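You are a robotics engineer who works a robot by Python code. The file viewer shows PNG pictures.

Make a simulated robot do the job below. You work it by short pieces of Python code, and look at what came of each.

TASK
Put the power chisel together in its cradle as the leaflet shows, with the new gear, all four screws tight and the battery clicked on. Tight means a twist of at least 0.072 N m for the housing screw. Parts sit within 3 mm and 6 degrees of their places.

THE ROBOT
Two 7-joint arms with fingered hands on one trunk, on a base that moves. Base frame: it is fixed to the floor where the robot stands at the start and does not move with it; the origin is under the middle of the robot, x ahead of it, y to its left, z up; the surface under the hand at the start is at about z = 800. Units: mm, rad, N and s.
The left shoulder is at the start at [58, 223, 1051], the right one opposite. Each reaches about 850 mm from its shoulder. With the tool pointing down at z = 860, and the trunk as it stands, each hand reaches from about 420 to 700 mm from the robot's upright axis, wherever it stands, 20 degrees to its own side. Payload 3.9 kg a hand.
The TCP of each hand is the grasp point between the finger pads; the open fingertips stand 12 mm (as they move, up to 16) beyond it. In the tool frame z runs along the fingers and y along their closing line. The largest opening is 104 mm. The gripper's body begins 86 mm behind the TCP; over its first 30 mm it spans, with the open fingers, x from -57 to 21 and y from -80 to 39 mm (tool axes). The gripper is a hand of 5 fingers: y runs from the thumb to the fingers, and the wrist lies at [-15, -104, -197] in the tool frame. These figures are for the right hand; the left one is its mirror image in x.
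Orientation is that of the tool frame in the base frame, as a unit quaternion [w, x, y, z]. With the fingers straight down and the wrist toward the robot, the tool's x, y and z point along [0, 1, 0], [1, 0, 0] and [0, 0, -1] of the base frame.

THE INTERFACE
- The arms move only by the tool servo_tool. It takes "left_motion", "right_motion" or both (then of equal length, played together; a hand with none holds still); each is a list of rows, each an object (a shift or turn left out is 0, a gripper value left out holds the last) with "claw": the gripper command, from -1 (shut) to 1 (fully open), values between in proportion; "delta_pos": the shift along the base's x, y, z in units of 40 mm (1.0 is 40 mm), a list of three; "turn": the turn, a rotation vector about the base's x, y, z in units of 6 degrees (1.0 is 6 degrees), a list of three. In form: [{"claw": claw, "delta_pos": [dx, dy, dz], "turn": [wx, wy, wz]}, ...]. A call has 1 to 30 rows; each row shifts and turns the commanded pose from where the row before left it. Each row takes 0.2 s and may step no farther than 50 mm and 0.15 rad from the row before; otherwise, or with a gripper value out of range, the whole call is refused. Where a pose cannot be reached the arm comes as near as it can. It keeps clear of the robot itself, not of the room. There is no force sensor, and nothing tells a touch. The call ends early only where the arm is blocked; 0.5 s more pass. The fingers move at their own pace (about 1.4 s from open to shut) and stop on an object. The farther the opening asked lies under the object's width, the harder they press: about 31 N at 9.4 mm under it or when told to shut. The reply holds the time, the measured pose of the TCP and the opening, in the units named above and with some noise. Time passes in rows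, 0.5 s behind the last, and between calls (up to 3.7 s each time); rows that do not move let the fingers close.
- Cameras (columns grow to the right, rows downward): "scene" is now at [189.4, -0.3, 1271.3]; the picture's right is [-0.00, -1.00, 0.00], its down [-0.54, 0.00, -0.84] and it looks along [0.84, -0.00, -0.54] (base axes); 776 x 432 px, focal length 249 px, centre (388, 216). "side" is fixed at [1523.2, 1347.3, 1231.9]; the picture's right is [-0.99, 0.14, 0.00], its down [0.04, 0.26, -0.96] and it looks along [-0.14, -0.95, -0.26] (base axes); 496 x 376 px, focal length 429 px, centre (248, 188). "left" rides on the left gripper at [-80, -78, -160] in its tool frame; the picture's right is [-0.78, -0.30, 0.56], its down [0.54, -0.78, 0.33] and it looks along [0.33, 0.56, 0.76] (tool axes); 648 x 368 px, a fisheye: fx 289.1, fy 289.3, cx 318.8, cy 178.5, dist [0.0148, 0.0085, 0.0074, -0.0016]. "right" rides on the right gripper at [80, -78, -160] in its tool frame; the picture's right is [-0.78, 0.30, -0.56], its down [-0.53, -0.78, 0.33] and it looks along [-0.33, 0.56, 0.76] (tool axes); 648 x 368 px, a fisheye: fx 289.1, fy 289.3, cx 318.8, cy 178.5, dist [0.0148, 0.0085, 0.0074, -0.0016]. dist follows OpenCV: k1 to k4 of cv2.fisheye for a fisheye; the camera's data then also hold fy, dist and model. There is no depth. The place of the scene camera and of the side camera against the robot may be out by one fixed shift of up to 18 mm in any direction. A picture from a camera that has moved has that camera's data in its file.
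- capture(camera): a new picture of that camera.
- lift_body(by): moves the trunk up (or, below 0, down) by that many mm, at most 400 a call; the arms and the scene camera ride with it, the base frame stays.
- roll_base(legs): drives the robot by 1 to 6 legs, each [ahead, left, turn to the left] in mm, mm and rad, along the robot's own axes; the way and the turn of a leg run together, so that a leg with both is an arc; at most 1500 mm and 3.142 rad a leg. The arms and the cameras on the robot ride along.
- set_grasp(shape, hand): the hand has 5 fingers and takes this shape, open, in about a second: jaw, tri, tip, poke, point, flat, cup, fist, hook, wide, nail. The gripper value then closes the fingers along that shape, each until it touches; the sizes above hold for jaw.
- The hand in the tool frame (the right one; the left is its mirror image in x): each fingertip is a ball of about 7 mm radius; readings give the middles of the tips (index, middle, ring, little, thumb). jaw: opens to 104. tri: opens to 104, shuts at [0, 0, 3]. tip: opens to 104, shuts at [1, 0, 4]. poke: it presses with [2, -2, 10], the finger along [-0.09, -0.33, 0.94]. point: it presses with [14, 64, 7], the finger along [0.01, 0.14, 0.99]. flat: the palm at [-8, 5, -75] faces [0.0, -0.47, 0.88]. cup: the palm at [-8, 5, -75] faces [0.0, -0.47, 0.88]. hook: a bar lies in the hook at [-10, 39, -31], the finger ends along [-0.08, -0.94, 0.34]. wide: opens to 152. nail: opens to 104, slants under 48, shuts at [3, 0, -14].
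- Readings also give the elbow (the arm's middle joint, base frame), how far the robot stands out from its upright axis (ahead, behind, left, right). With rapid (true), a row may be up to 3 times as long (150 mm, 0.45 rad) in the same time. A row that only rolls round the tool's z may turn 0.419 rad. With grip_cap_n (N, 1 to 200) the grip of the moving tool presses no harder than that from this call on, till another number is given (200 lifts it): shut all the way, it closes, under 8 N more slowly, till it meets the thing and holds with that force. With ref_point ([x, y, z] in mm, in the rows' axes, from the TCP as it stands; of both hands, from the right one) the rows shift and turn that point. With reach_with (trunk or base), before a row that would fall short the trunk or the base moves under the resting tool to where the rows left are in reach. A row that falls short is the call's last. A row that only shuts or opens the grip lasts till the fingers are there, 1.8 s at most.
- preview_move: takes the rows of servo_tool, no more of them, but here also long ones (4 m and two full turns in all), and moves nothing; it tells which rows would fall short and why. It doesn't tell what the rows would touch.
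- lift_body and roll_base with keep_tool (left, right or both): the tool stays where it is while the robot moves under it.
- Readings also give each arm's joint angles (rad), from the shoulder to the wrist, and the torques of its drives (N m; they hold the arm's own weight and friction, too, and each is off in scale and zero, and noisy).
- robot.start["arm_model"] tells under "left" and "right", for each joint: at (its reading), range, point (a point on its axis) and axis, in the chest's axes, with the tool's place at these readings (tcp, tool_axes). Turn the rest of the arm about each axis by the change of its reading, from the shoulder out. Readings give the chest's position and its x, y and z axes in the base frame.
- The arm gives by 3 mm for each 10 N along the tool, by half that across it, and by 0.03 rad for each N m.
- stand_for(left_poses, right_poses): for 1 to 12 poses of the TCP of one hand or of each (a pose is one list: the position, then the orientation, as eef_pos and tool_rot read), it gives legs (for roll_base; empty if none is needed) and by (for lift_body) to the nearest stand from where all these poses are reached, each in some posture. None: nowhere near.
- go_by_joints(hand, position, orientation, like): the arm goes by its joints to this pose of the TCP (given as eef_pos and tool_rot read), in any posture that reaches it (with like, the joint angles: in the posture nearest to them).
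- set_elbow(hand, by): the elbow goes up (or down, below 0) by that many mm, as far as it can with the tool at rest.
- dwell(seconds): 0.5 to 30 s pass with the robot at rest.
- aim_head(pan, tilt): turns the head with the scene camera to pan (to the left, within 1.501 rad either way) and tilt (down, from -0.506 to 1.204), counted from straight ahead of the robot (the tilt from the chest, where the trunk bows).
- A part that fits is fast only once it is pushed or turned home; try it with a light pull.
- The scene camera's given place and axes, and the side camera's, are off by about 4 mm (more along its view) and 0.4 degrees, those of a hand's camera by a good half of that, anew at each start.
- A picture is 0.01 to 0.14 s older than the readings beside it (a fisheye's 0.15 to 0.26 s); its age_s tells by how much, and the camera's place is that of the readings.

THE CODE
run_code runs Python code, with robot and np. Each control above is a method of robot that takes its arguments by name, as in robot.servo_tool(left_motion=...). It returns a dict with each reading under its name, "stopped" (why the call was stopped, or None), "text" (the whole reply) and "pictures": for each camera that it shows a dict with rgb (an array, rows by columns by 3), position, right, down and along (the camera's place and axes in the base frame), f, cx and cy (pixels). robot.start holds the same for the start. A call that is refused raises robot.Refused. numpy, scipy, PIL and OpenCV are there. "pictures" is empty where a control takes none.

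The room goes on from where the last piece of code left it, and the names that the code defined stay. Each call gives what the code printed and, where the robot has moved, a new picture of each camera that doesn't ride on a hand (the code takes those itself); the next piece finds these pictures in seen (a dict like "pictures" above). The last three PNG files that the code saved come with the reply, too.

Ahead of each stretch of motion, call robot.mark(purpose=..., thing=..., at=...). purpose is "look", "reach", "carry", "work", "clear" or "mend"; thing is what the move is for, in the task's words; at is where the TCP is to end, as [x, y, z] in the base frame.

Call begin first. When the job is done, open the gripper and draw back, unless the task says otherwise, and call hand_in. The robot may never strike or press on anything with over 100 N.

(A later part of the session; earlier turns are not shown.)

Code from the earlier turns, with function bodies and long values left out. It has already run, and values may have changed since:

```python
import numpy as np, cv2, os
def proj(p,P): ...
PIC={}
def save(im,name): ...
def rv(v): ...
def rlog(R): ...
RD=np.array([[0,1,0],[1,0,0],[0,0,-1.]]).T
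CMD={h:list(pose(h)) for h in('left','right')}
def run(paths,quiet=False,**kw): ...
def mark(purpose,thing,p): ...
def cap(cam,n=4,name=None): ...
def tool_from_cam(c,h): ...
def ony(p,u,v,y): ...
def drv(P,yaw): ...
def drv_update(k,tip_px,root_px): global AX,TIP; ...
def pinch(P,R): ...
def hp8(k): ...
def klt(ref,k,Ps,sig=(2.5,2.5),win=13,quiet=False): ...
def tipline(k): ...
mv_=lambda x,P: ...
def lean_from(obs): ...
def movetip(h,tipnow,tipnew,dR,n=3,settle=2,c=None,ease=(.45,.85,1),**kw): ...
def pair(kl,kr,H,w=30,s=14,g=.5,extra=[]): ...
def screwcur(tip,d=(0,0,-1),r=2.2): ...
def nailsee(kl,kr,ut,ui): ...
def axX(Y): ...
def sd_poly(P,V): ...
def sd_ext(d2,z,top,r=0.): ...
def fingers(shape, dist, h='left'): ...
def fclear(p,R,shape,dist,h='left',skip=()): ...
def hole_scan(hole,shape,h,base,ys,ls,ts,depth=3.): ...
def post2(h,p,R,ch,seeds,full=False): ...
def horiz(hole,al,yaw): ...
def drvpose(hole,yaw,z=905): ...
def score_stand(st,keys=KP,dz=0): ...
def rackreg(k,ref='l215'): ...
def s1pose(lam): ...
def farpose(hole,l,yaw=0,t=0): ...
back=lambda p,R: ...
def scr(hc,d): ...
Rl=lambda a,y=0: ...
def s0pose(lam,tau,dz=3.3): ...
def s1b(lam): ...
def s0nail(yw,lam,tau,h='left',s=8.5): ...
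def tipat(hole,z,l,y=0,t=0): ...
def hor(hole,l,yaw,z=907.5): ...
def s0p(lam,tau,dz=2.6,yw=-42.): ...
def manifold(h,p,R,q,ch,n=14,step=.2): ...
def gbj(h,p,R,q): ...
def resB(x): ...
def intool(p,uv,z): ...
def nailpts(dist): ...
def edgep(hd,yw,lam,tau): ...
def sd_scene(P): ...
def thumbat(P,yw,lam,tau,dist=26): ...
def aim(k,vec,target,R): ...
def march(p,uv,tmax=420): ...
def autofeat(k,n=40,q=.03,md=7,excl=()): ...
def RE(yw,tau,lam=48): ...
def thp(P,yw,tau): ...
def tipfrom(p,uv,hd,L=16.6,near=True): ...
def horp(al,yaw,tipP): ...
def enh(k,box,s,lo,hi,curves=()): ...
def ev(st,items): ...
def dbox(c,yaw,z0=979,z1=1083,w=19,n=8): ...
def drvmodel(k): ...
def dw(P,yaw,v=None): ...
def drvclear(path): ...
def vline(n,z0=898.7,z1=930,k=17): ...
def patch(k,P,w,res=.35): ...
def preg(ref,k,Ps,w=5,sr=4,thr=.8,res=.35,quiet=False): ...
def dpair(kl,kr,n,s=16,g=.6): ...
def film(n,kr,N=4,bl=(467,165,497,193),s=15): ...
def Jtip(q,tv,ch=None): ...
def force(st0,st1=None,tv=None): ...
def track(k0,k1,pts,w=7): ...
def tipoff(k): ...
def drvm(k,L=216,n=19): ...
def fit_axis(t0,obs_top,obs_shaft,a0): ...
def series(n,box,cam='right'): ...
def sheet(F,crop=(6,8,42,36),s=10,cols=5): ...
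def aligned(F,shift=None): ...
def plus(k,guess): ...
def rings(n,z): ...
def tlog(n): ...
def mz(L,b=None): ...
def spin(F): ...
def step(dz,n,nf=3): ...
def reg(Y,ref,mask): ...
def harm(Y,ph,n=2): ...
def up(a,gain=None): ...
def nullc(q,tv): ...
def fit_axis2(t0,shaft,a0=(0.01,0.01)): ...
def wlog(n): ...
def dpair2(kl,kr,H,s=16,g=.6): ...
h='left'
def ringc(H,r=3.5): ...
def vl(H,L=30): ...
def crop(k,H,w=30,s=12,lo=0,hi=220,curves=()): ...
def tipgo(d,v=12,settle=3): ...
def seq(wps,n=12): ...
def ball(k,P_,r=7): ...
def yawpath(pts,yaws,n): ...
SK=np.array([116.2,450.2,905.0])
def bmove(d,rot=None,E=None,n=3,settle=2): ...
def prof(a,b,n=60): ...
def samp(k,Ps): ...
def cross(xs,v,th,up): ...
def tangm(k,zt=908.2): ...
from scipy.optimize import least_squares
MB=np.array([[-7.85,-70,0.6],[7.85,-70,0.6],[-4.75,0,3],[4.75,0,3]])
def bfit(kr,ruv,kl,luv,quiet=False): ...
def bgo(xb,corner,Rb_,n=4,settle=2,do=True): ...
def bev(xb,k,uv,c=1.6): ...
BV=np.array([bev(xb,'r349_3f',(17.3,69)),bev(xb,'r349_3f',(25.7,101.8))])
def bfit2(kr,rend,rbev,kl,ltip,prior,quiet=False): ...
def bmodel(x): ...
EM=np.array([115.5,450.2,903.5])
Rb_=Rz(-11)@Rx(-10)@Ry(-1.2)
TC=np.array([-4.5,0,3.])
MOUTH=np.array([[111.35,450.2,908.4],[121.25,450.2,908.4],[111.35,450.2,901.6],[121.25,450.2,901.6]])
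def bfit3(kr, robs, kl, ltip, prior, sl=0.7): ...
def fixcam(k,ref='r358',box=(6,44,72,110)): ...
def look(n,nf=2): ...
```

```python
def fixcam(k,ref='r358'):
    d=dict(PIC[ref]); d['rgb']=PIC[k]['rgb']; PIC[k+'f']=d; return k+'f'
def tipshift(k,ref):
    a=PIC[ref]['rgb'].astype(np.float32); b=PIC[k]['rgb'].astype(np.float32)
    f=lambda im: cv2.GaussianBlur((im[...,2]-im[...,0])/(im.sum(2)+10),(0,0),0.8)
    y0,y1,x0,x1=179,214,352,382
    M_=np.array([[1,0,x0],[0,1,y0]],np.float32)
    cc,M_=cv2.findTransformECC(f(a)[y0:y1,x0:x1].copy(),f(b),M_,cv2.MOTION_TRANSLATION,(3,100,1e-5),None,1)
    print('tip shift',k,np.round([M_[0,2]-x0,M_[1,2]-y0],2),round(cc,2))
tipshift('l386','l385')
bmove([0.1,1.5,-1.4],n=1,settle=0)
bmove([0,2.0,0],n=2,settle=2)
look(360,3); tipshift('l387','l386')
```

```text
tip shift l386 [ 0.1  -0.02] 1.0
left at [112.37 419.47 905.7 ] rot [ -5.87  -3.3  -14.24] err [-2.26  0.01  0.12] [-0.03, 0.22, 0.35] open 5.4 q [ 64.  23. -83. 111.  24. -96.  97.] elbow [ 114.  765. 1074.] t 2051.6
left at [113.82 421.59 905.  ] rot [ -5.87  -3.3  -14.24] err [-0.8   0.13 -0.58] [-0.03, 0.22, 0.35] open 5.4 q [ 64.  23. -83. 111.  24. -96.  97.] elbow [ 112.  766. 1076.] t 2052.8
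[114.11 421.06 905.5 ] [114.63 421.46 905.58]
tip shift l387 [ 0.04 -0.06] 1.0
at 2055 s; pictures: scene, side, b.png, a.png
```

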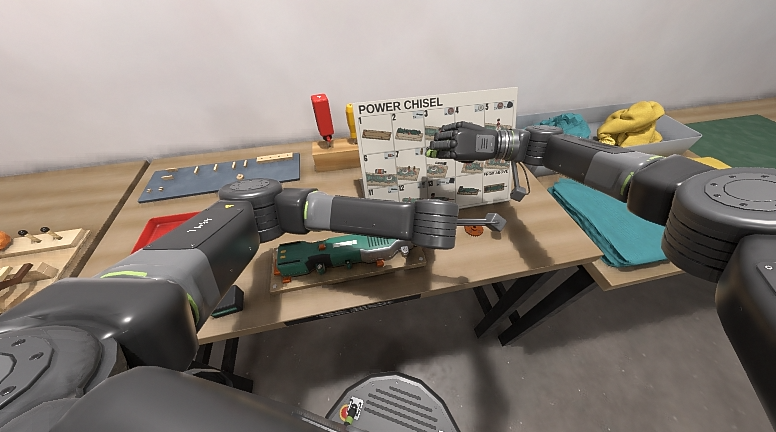

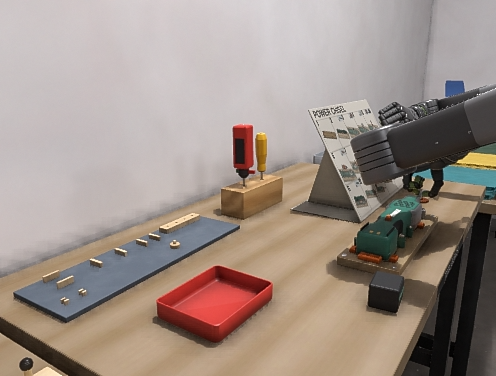

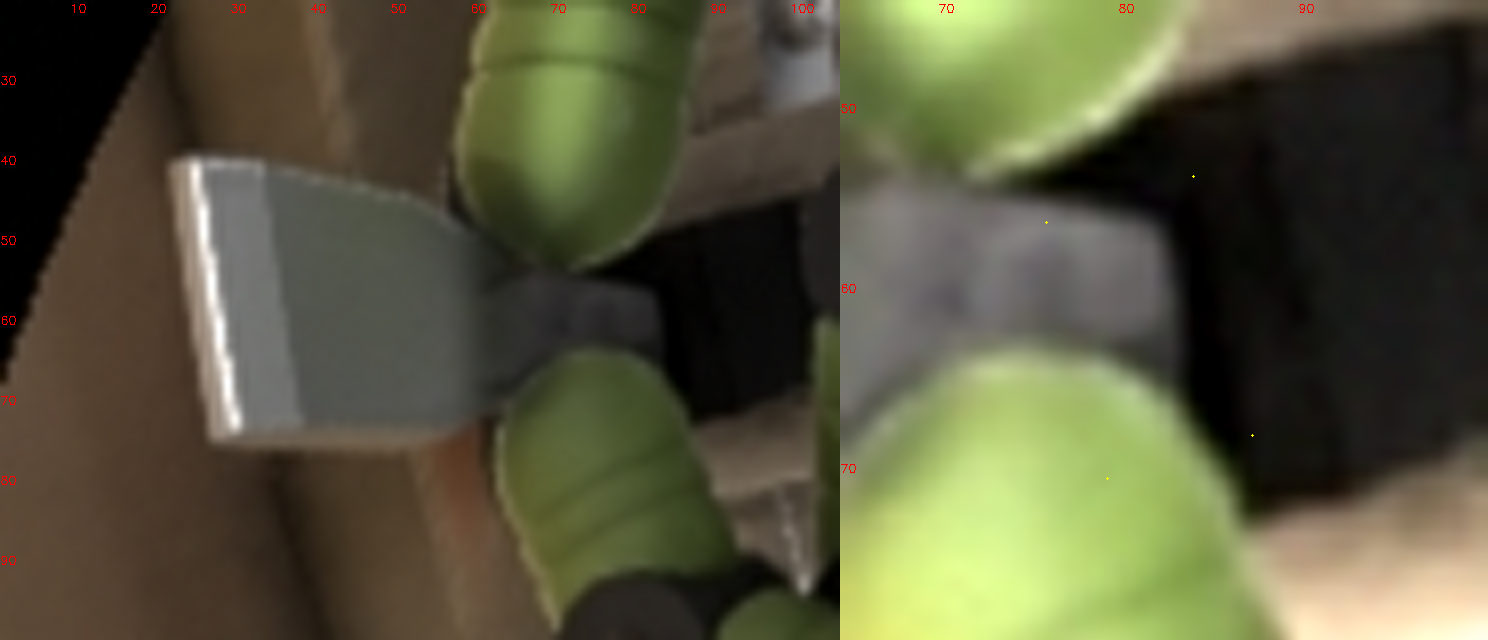

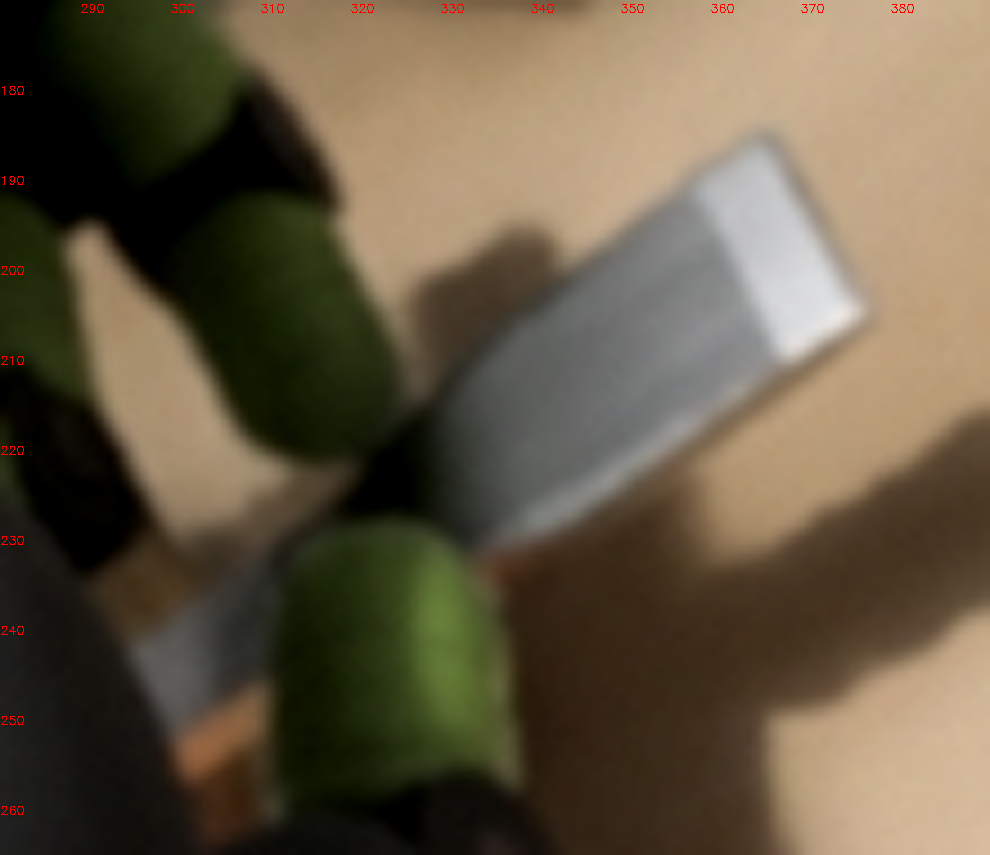

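```python
def tipshift(k,ref):
    a=PIC[ref]['rgb'].astype(np.float32); b=PIC[k]['rgb'].astype(np.float32)
    f=lambda im: cv2.GaussianBlur((im[...,2]-im[...,0])/(im.sum(2)+10),(0,0),0.8)
    y0,y1,x0,x1=179,214,352,382
    M_=np.array([[1,0,x0],[0,1,y0]],np.float32)
    try: cc,M_=cv2.findTransformECC(f(a)[y0:y1,x0:x1].copy(),f(b),M_,cv2.MOTION_TRANSLATION,(3,100,1e-5),None,1)
    except Exception: return np.array([9,9.])
    d=np.array([M_[0,2]-x0,M_[1,2]-y0]); print('tip shift',k,d.round(2),round(cc,2)); return d
for i in range(3):
    p0,R0=CMD[h][0].copy(),CMD[h][1].copy()
    run({h:[(p0+[0.2 if i==0 else 0.1,0.7,0],R0,-1)]*2},quiet=True)
    cap('left',1,'lq'); d=tipshift('lq','l387')
    if np.linalg.norm(d)>0.3: break
look(361,3); tipshift('l388','l387')
```

```text
tip shift lq [ 0.05 -0.  ] 1.0
tip shift lq [ 0.01 -0.04] 1.0
tip shift lq [0.01 0.01] 1.0
[115.68 422.34 905.99] [115.03 423.56 905.58]
tip shift l388 [0.   0.02] 1.0
at 2064 s; pictures: scene, side, b.png, a.png
```

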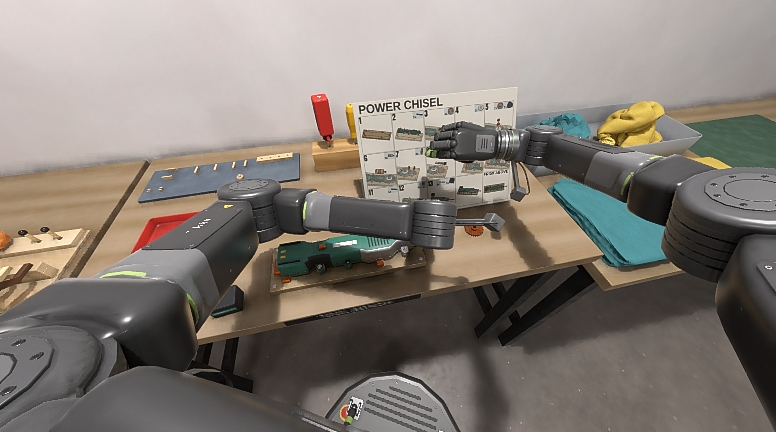

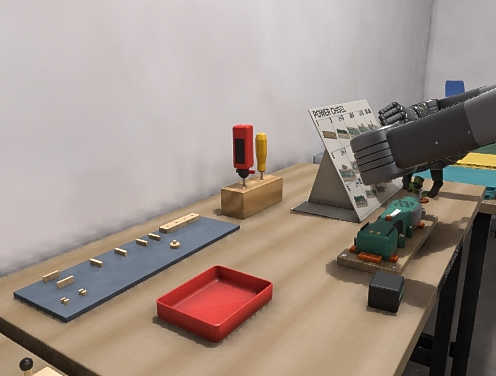

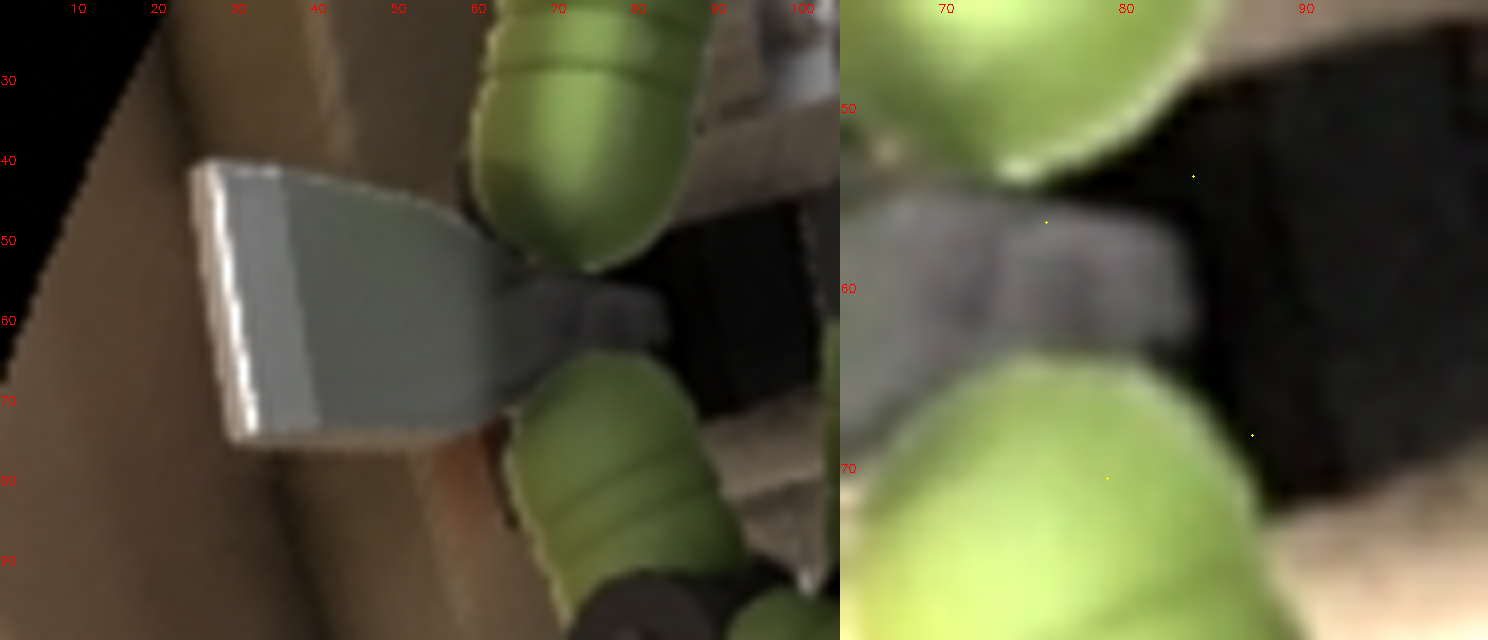

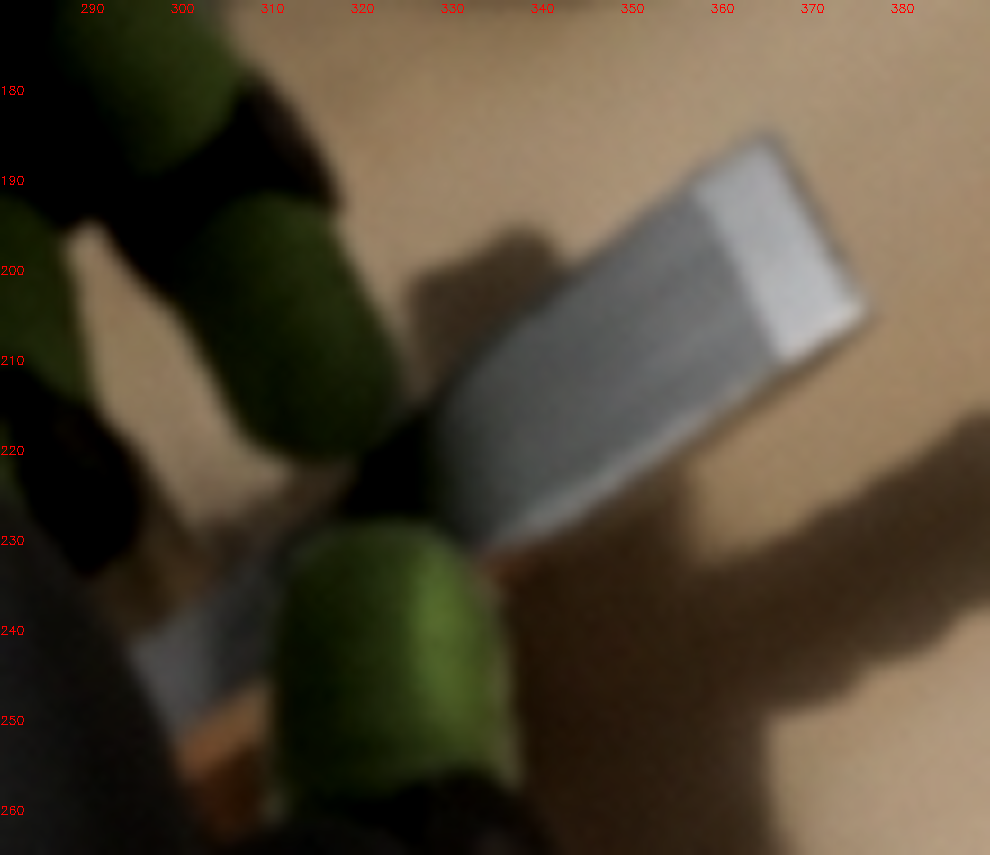

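```python
for i in range(3):
    p0,R0=CMD[h][0].copy(),CMD[h][1].copy()
    run({h:[(p0+[0.0,0.7,0],R0,-1)]*2},quiet=True)
    cap('left',1,'lq'); d=tipshift('lq','l387')
    if np.linalg.norm(d)>0.25: break
look(362,3); tipshift('l389','l387')
```

```text
tip shift lq [1.19 1.35] 1.0
[116.24 424.48 905.38] [115.03 424.26 905.58]
tip shift l389 [2.37 1.36] 1.0
at 2069 s; pictures: scene, side, b.png, a.png
```

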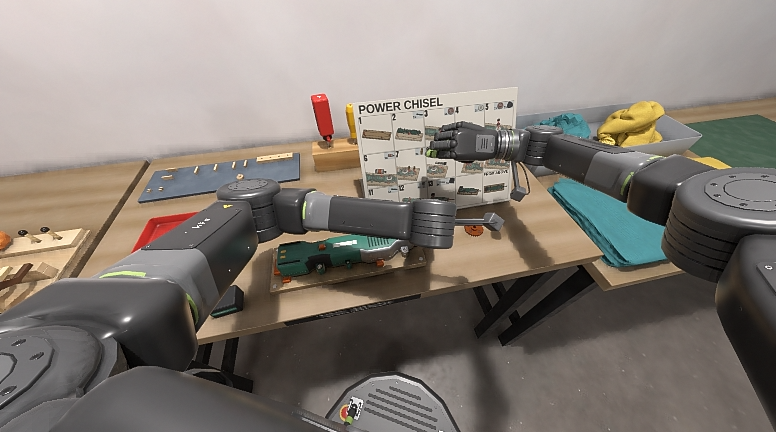

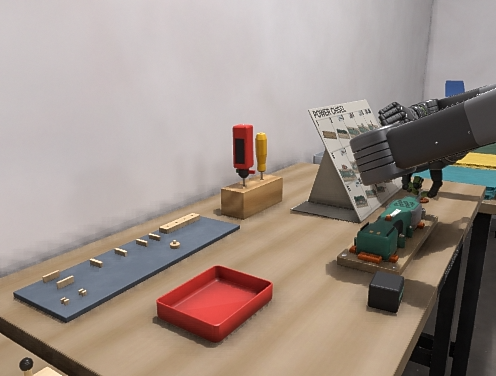

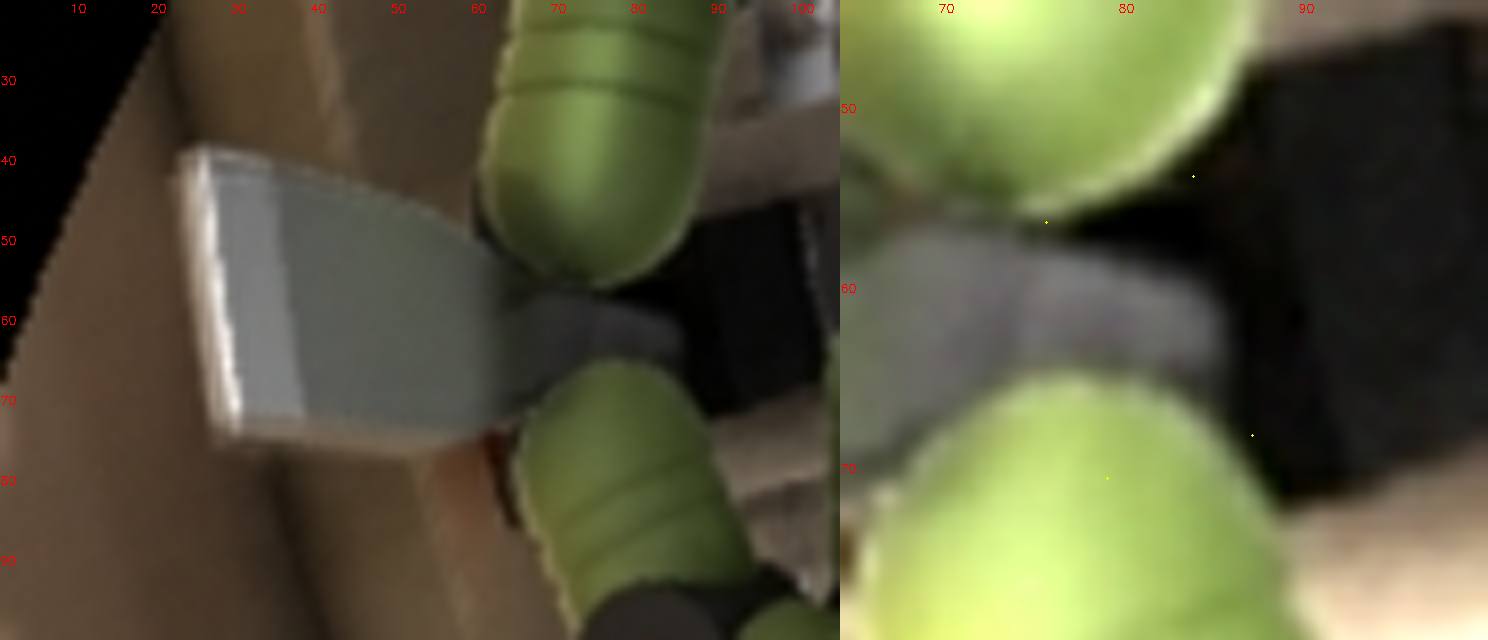

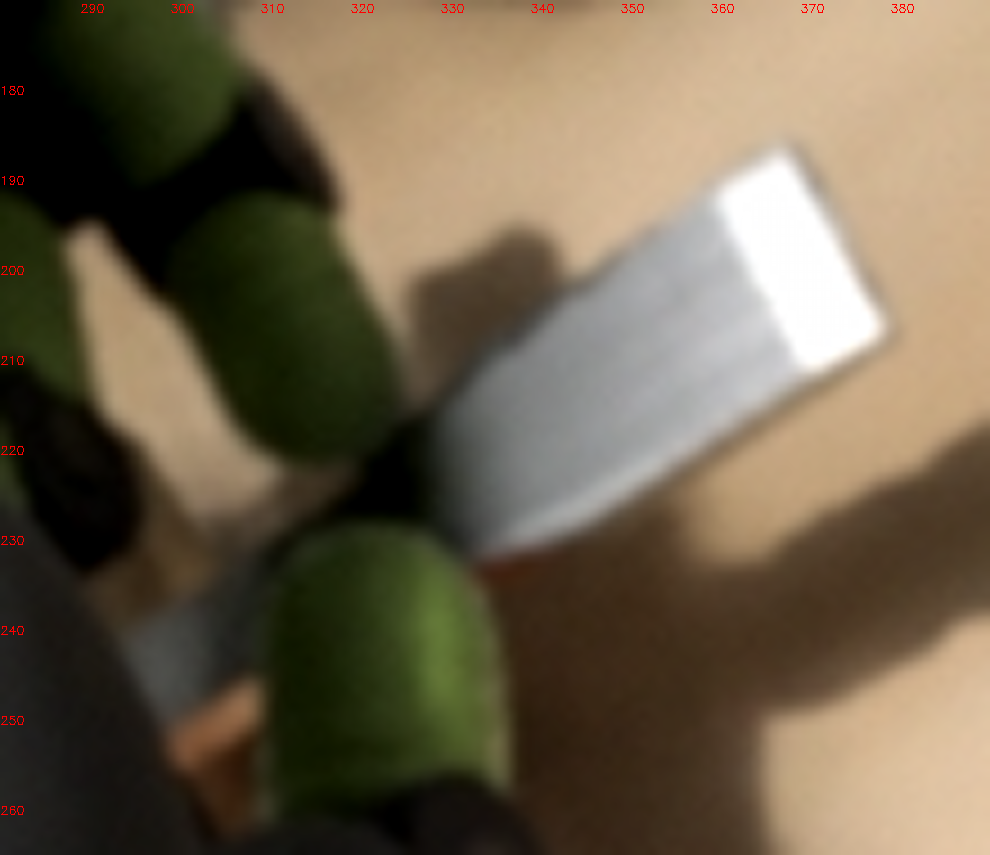

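```python
import inspect
print(CMD['left'][0], rlog(CMD['left'][1]@RD.T) if isinstance(CMD['left'],(list,tuple)) else CMD['left'])
print(MOUTH, SK, EM, TC, MB, BV)
look(363,3)
```

```text
[115.03 424.26 905.58] [-0.1  -0.06 -0.25]
[[111.35 450.2  908.4 ]
 [121.25 450.2  908.4 ]
 [111.35 450.2  901.6 ]
 [121.25 450.2  901.6 ]] [116.2 450.2 905. ] [115.5 450.2 903.5] [-4.5  0.   3. ] [[ -7.85 -70.     0.6 ]
 [  7.85 -70.     0.6 ]
 [ -4.75   0.     3.  ]
 [  4.75   0.     3.  ]] [[ -7.58 -63.49   1.6 ]
 [  7.52 -63.41   1.6 ]]
[116.24 424.48 905.38] [115.03 424.26 905.58]
at 2073 s; pictures: b.png, a.png
```

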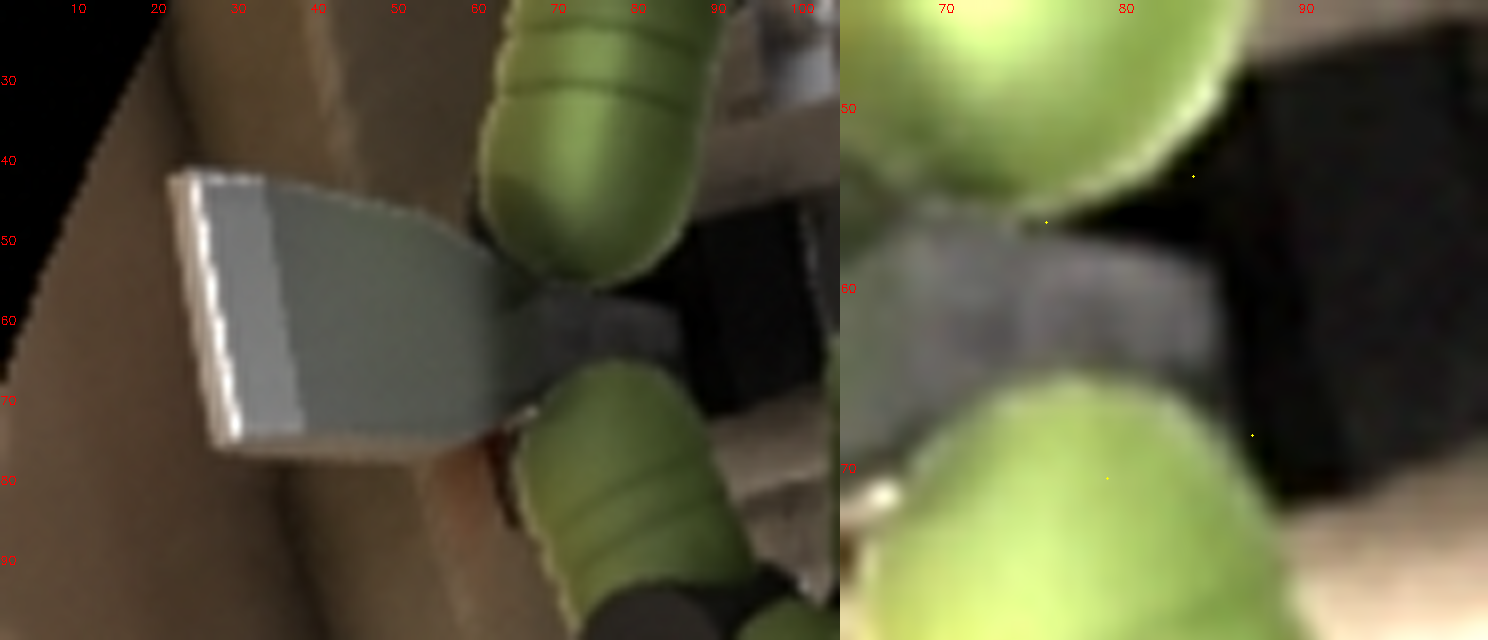

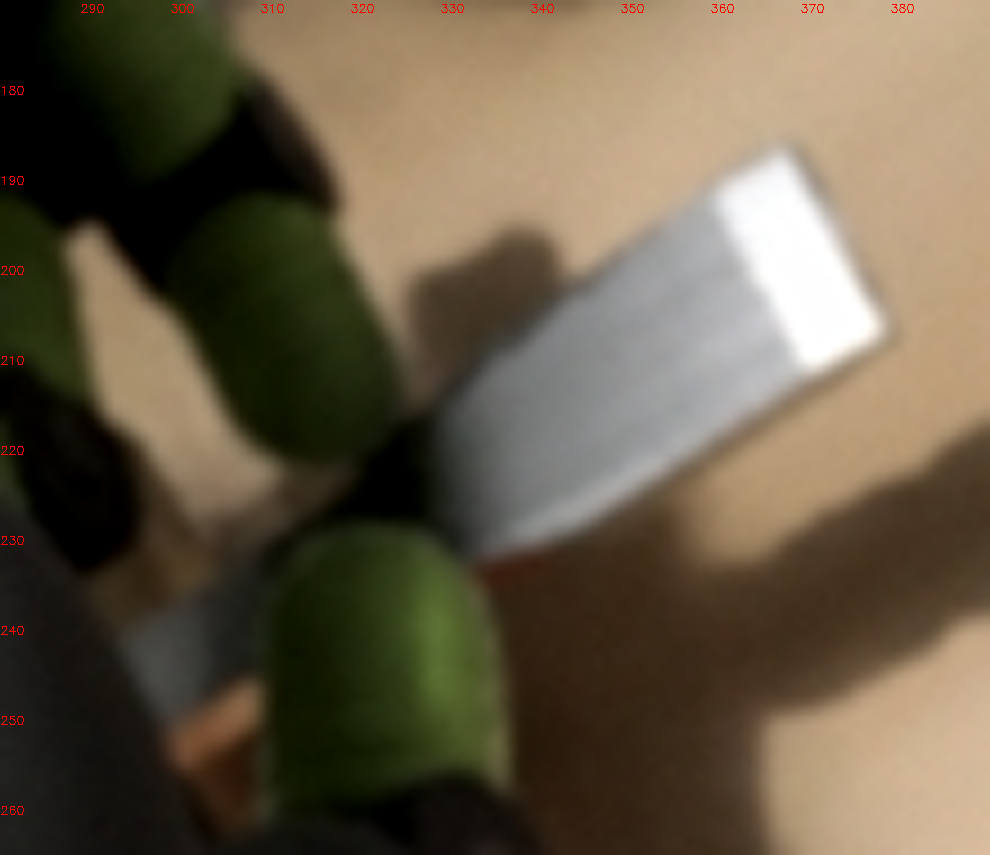

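```python
k=fixcam('r363')
for d in np.eye(3): print(d,(proj(PIC[k],np.array([[113,450.2,908.]])+d)-proj(PIC[k],np.array([[113,450.2,908.]]))).round(2))
mark('work','blade',CMD[h][0]+[-2.5,0,0])
bmove([-2.5,0,0],n=3,settle=3)
look(364,3); tipshift('l391','l387'); tipshift('l390','l387')
```

```text
[1. 0. 0.] [[0.33 1.46]]
[0. 1. 0.] [[ 0.73 -0.23]]
[0. 0. 1.] [[ 1.22 -0.37]]
left at [111.86 423.46 906.  ] rot [ -5.87  -3.3  -14.24] err [-0.66 -0.8   0.42] [-0.03, 0.22, 0.35] open 5.5 q [ 63.  23. -83. 112.  23. -97.  97.] elbow [ 111.  767. 1072.] t 2074.9
[113.1  424.92 904.78] [112.53 424.26 905.58]
tip shift l391 [2.97 1.09] 1.0
tip shift l390 [2.35 1.35] 1.0
at 2077 s; pictures: scene, side, b.png, a.png
```

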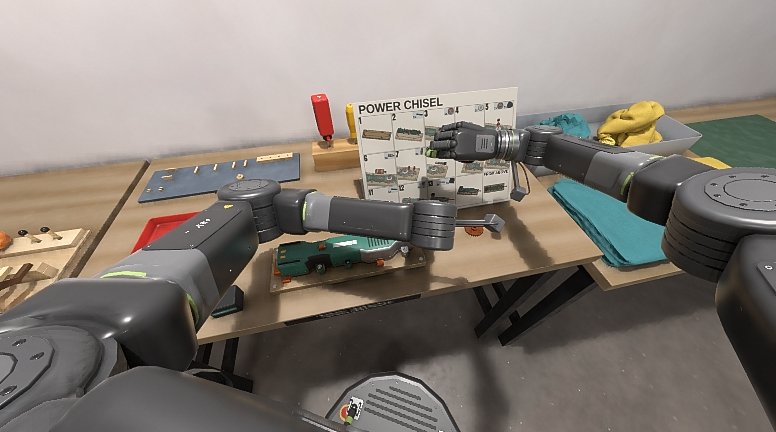

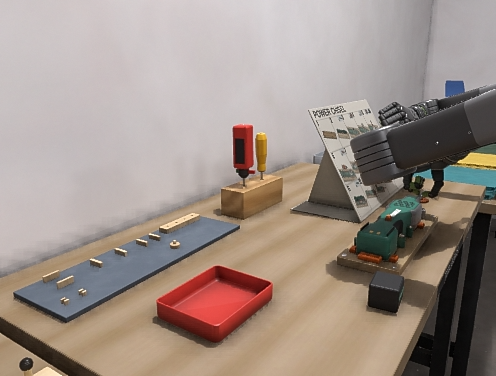

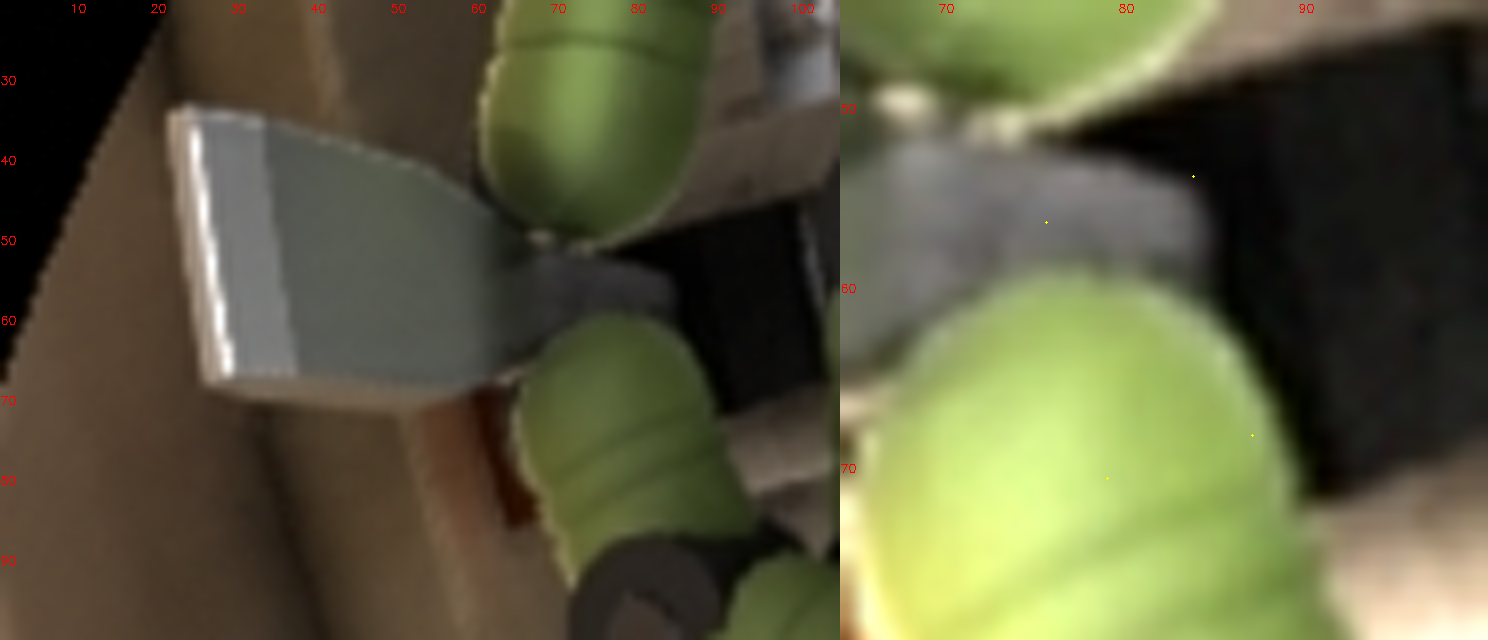

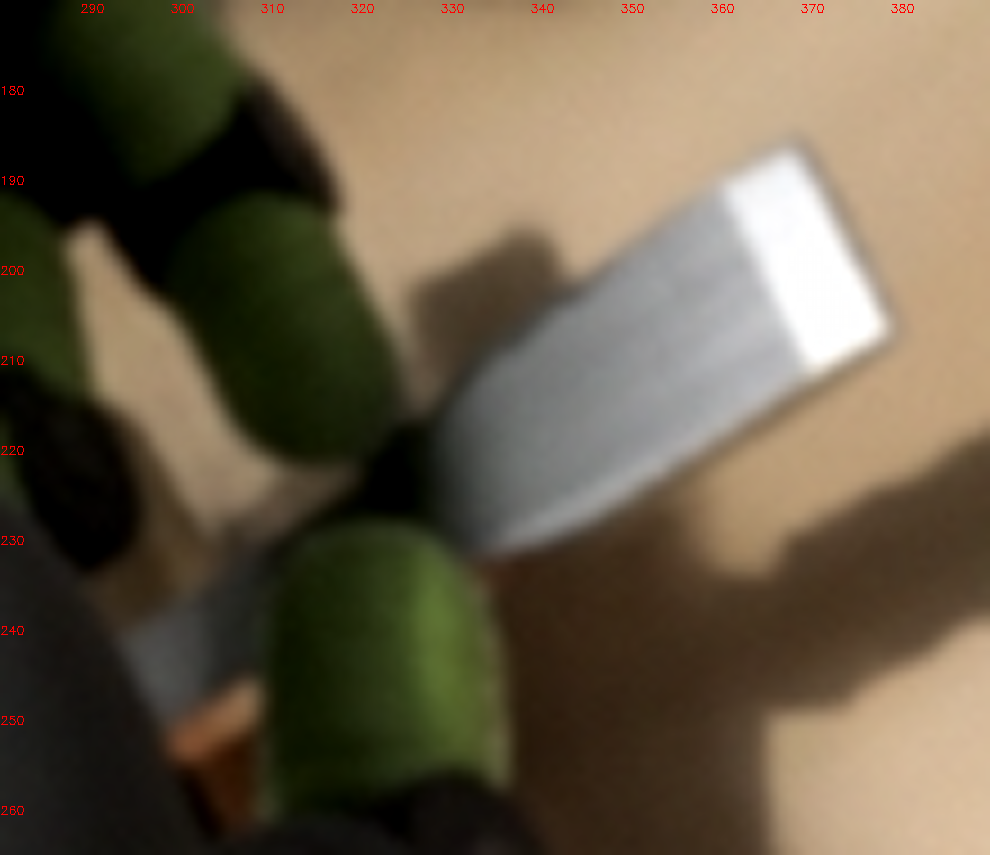

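```python
bmove([-1.3,0.3,0],n=2,settle=3)
look(365,3); tipshift('l392','l387')
```

```text
left at [110.13 424.19 906.1 ] rot [ -5.87  -3.3  -14.24] err [-1.1  -0.37  0.52] [-0.03, 0.22, 0.35] open 5.5 q [ 63.  23. -83. 112.  23. -97.  98.] elbow [ 113.  767. 1069.] t 2080.5
[110.96 422.84 905.78] [111.23 424.56 905.58]
tip shift l392 [4.74 0.17] 0.99
at 2083 s; pictures: scene, side, b.png, a.png
```

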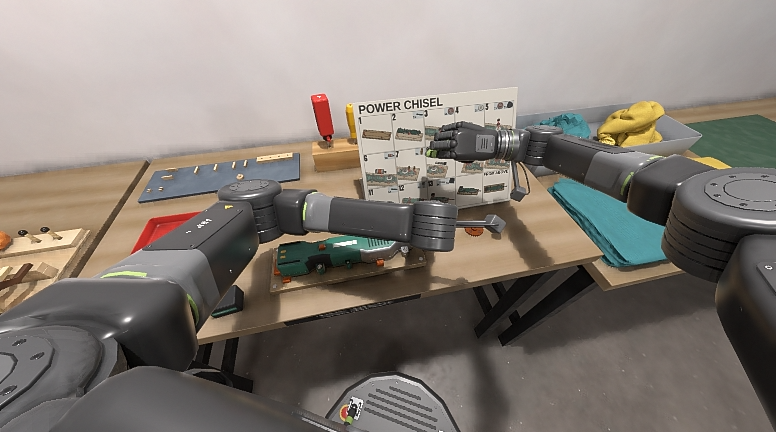

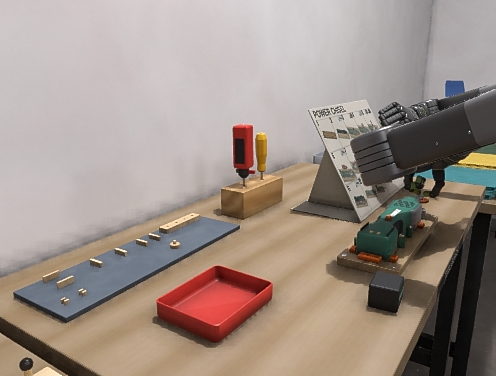

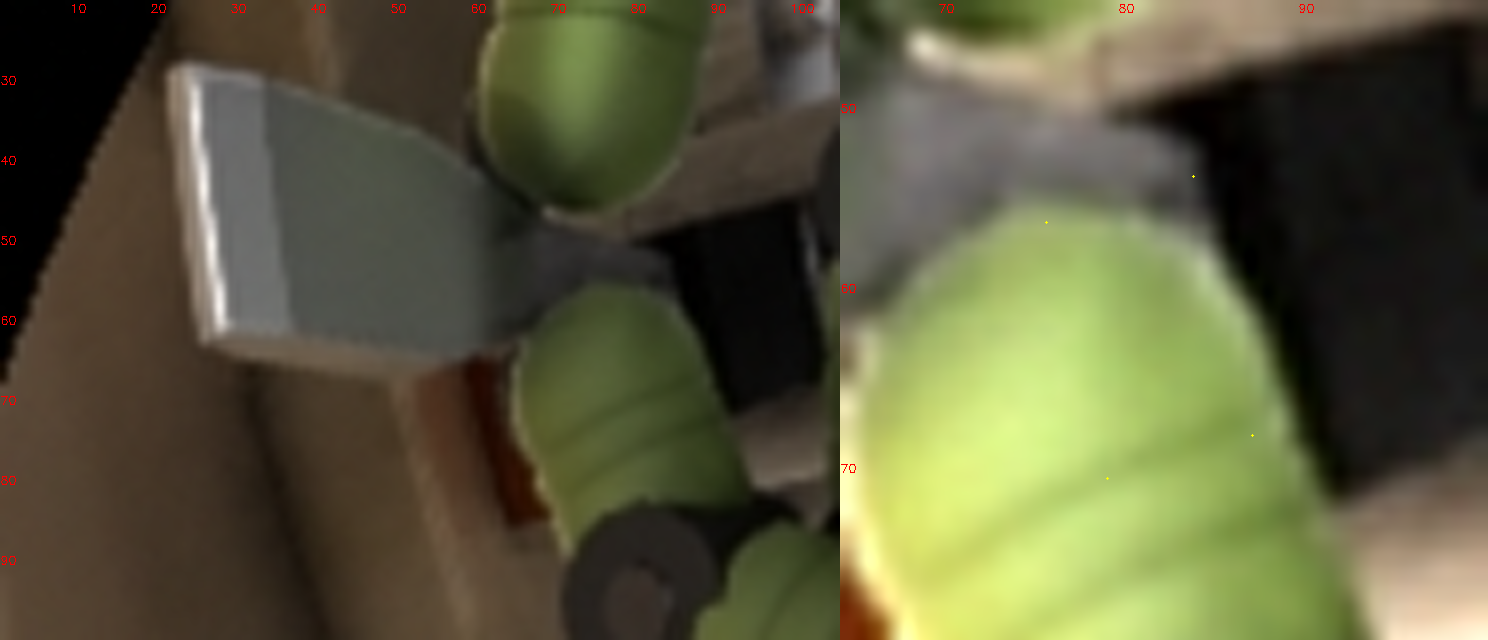

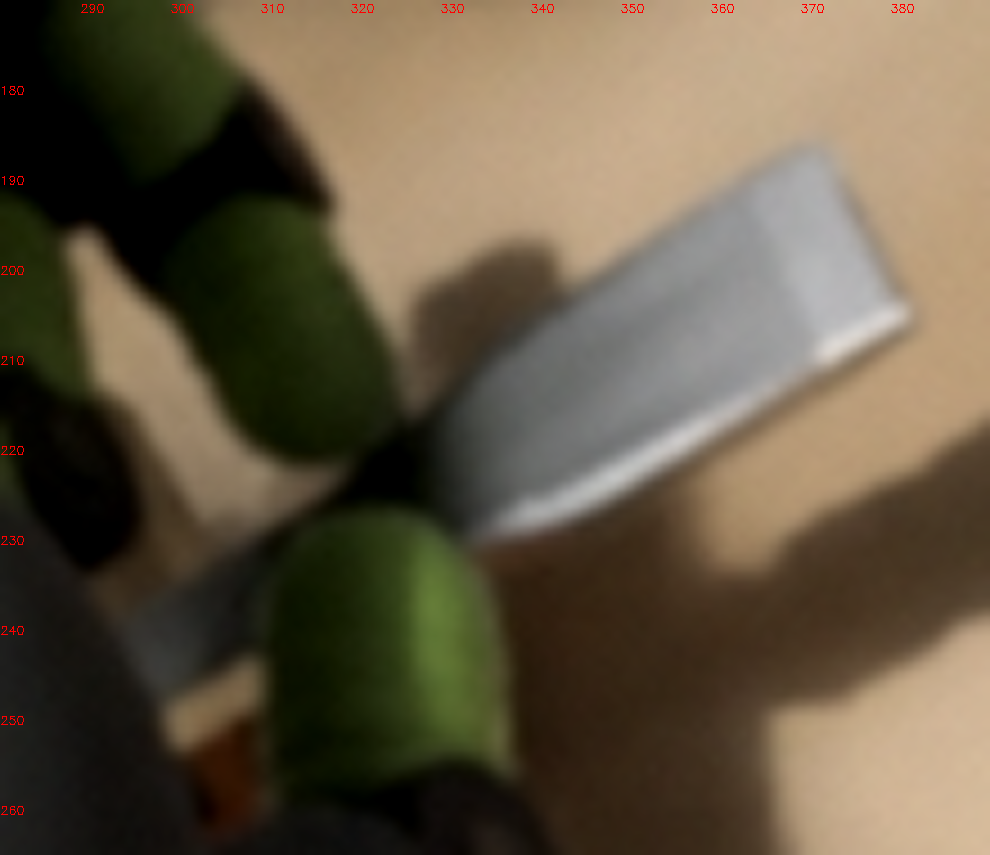

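```python
k=fixcam('r365')
a=enh(k,(16,22,44,70),18,0,255); b=enh(k,(66,38,102,78),21,0,130,[MOUTH])
hh=min(a.shape[0],b.shape[0]); save(np.hstack([a[:hh],b[:hh]]),'b.png')
save(enh('l392',(350,178,390,220),20,60,240),'a.png')
save(enh('l392',(220,190,340,300),8,0,120),'c.png')
```

```text
at 2083 s; pictures: b.png, a.png, c.png
```

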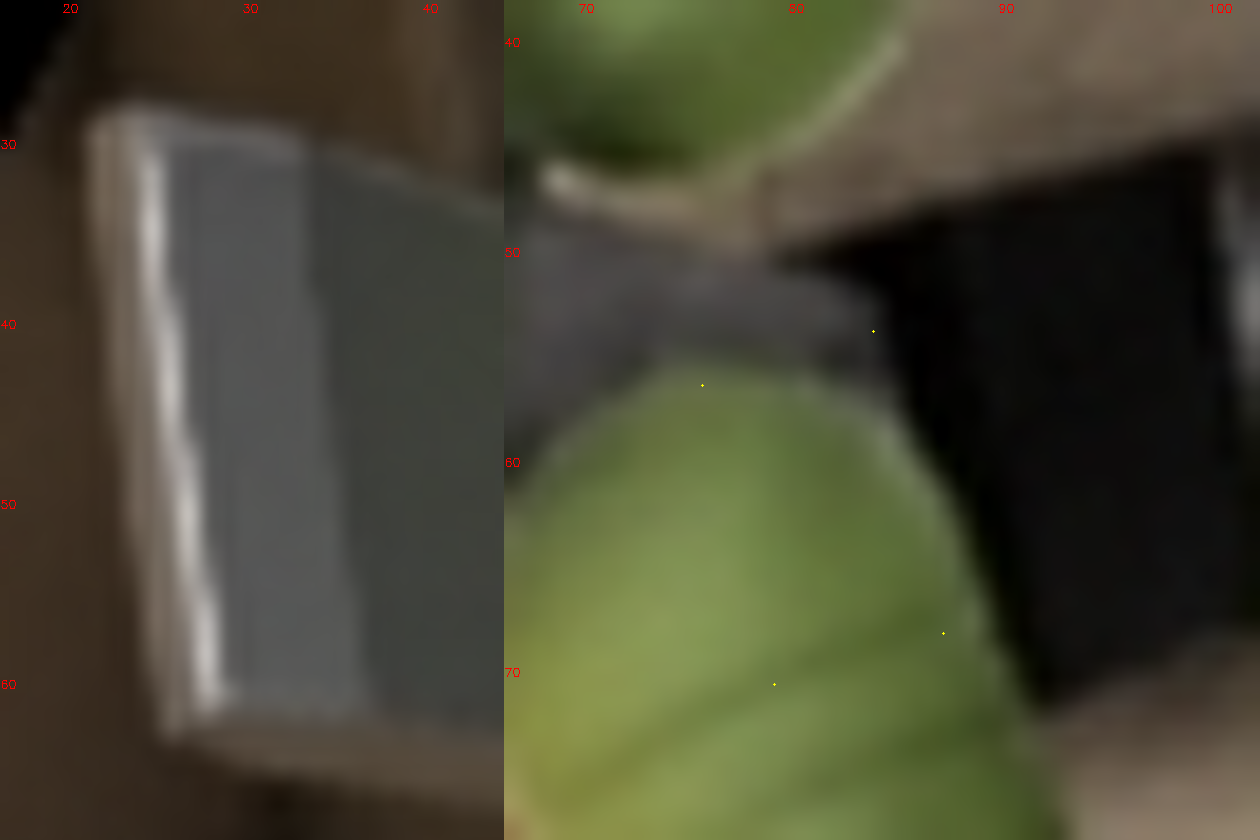

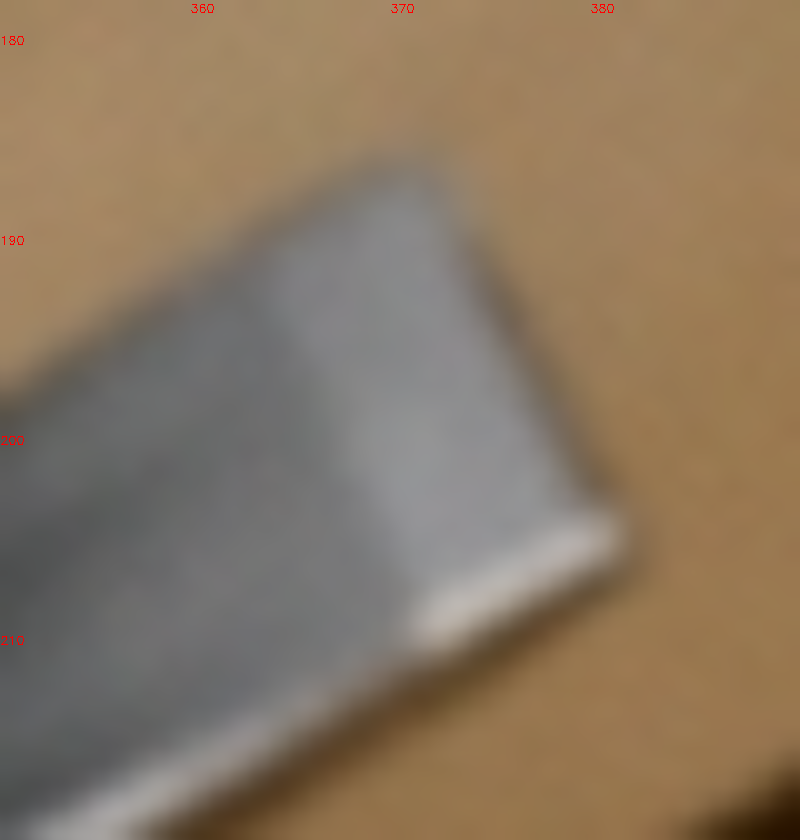

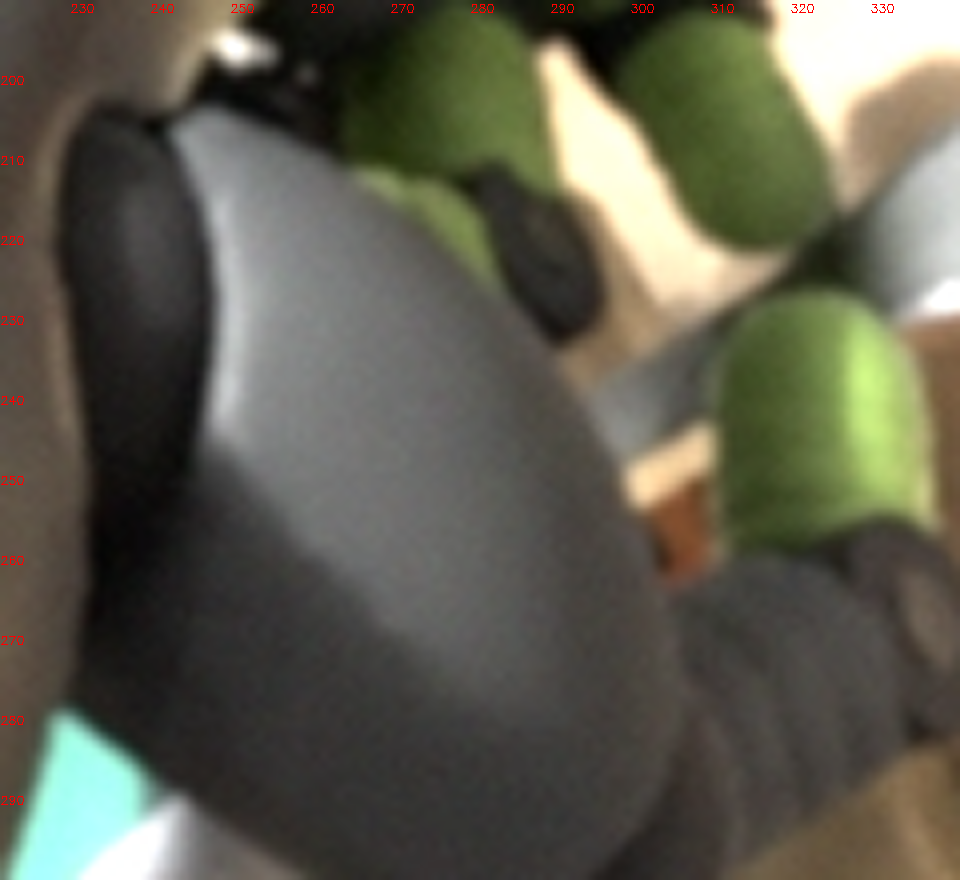

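```python
x=bfit3(fixcam('r365'),[(MB[0],(24.0,28.8)),(MB[1],(27.8,62.0)),(BV[0],(33,30)),(BV[1],(36.5,62)),(TC,(83.5,51.6))],'l392',[(381,205),(370.5,185.5)],(np.array([-10,0,-13.]),10))
x=bfit3(fixcam('r364'),[(MB[0],(24.2,33.8)),(MB[1],(28.8,67.0)),(BV[0],(33,35)),(BV[1],(37.3,67.3)),(TC,(83.8,54.0))],'l391',[(379,206),(368,185.5)],(np.array([-10,0,-13.]),10))
x=bfit3(fixcam('r363'),[(MB[0],(24.0,42)),(MB[1],(29.7,74.8)),(BV[0],(33,42.5)),(BV[1],(38.3,74.5)),(TC,(84.8,58.5))],'l390',[(378.5,206.3),(367.2,185.8)],(np.array([-10,0,-13.]),10))
ims=[enh(fixcam('r%d'%n),(60,42,96,74),13,0,130,[MOUTH]) for n in (358,359,360,361,363,364)]
save(np.vstack([np.hstack(ims[:3]),np.hstack(ims[3:])]),'b.png')
```

```text
end [114.17 449.77 905.17] pitch,roll,yaw [-11.    0.3 -12.2] loff [1.7 1.6 1.4] rms 0.98 corner [109.85 451.29 908.05]
end [115.85 451.67 903.9 ] pitch,roll,yaw [-10.6  -0.4 -11.7] loff [0.9 0.1 0.6] rms 0.69 corner [111.48 453.13 906.73]
end [119.05 451.7  904.02] pitch,roll,yaw [-10.   -1.8 -11.4] loff [ 0.6 -0.   0.4] rms 0.66 corner [114.6  453.1  906.75]
at 2083 s; pictures: b.png
```

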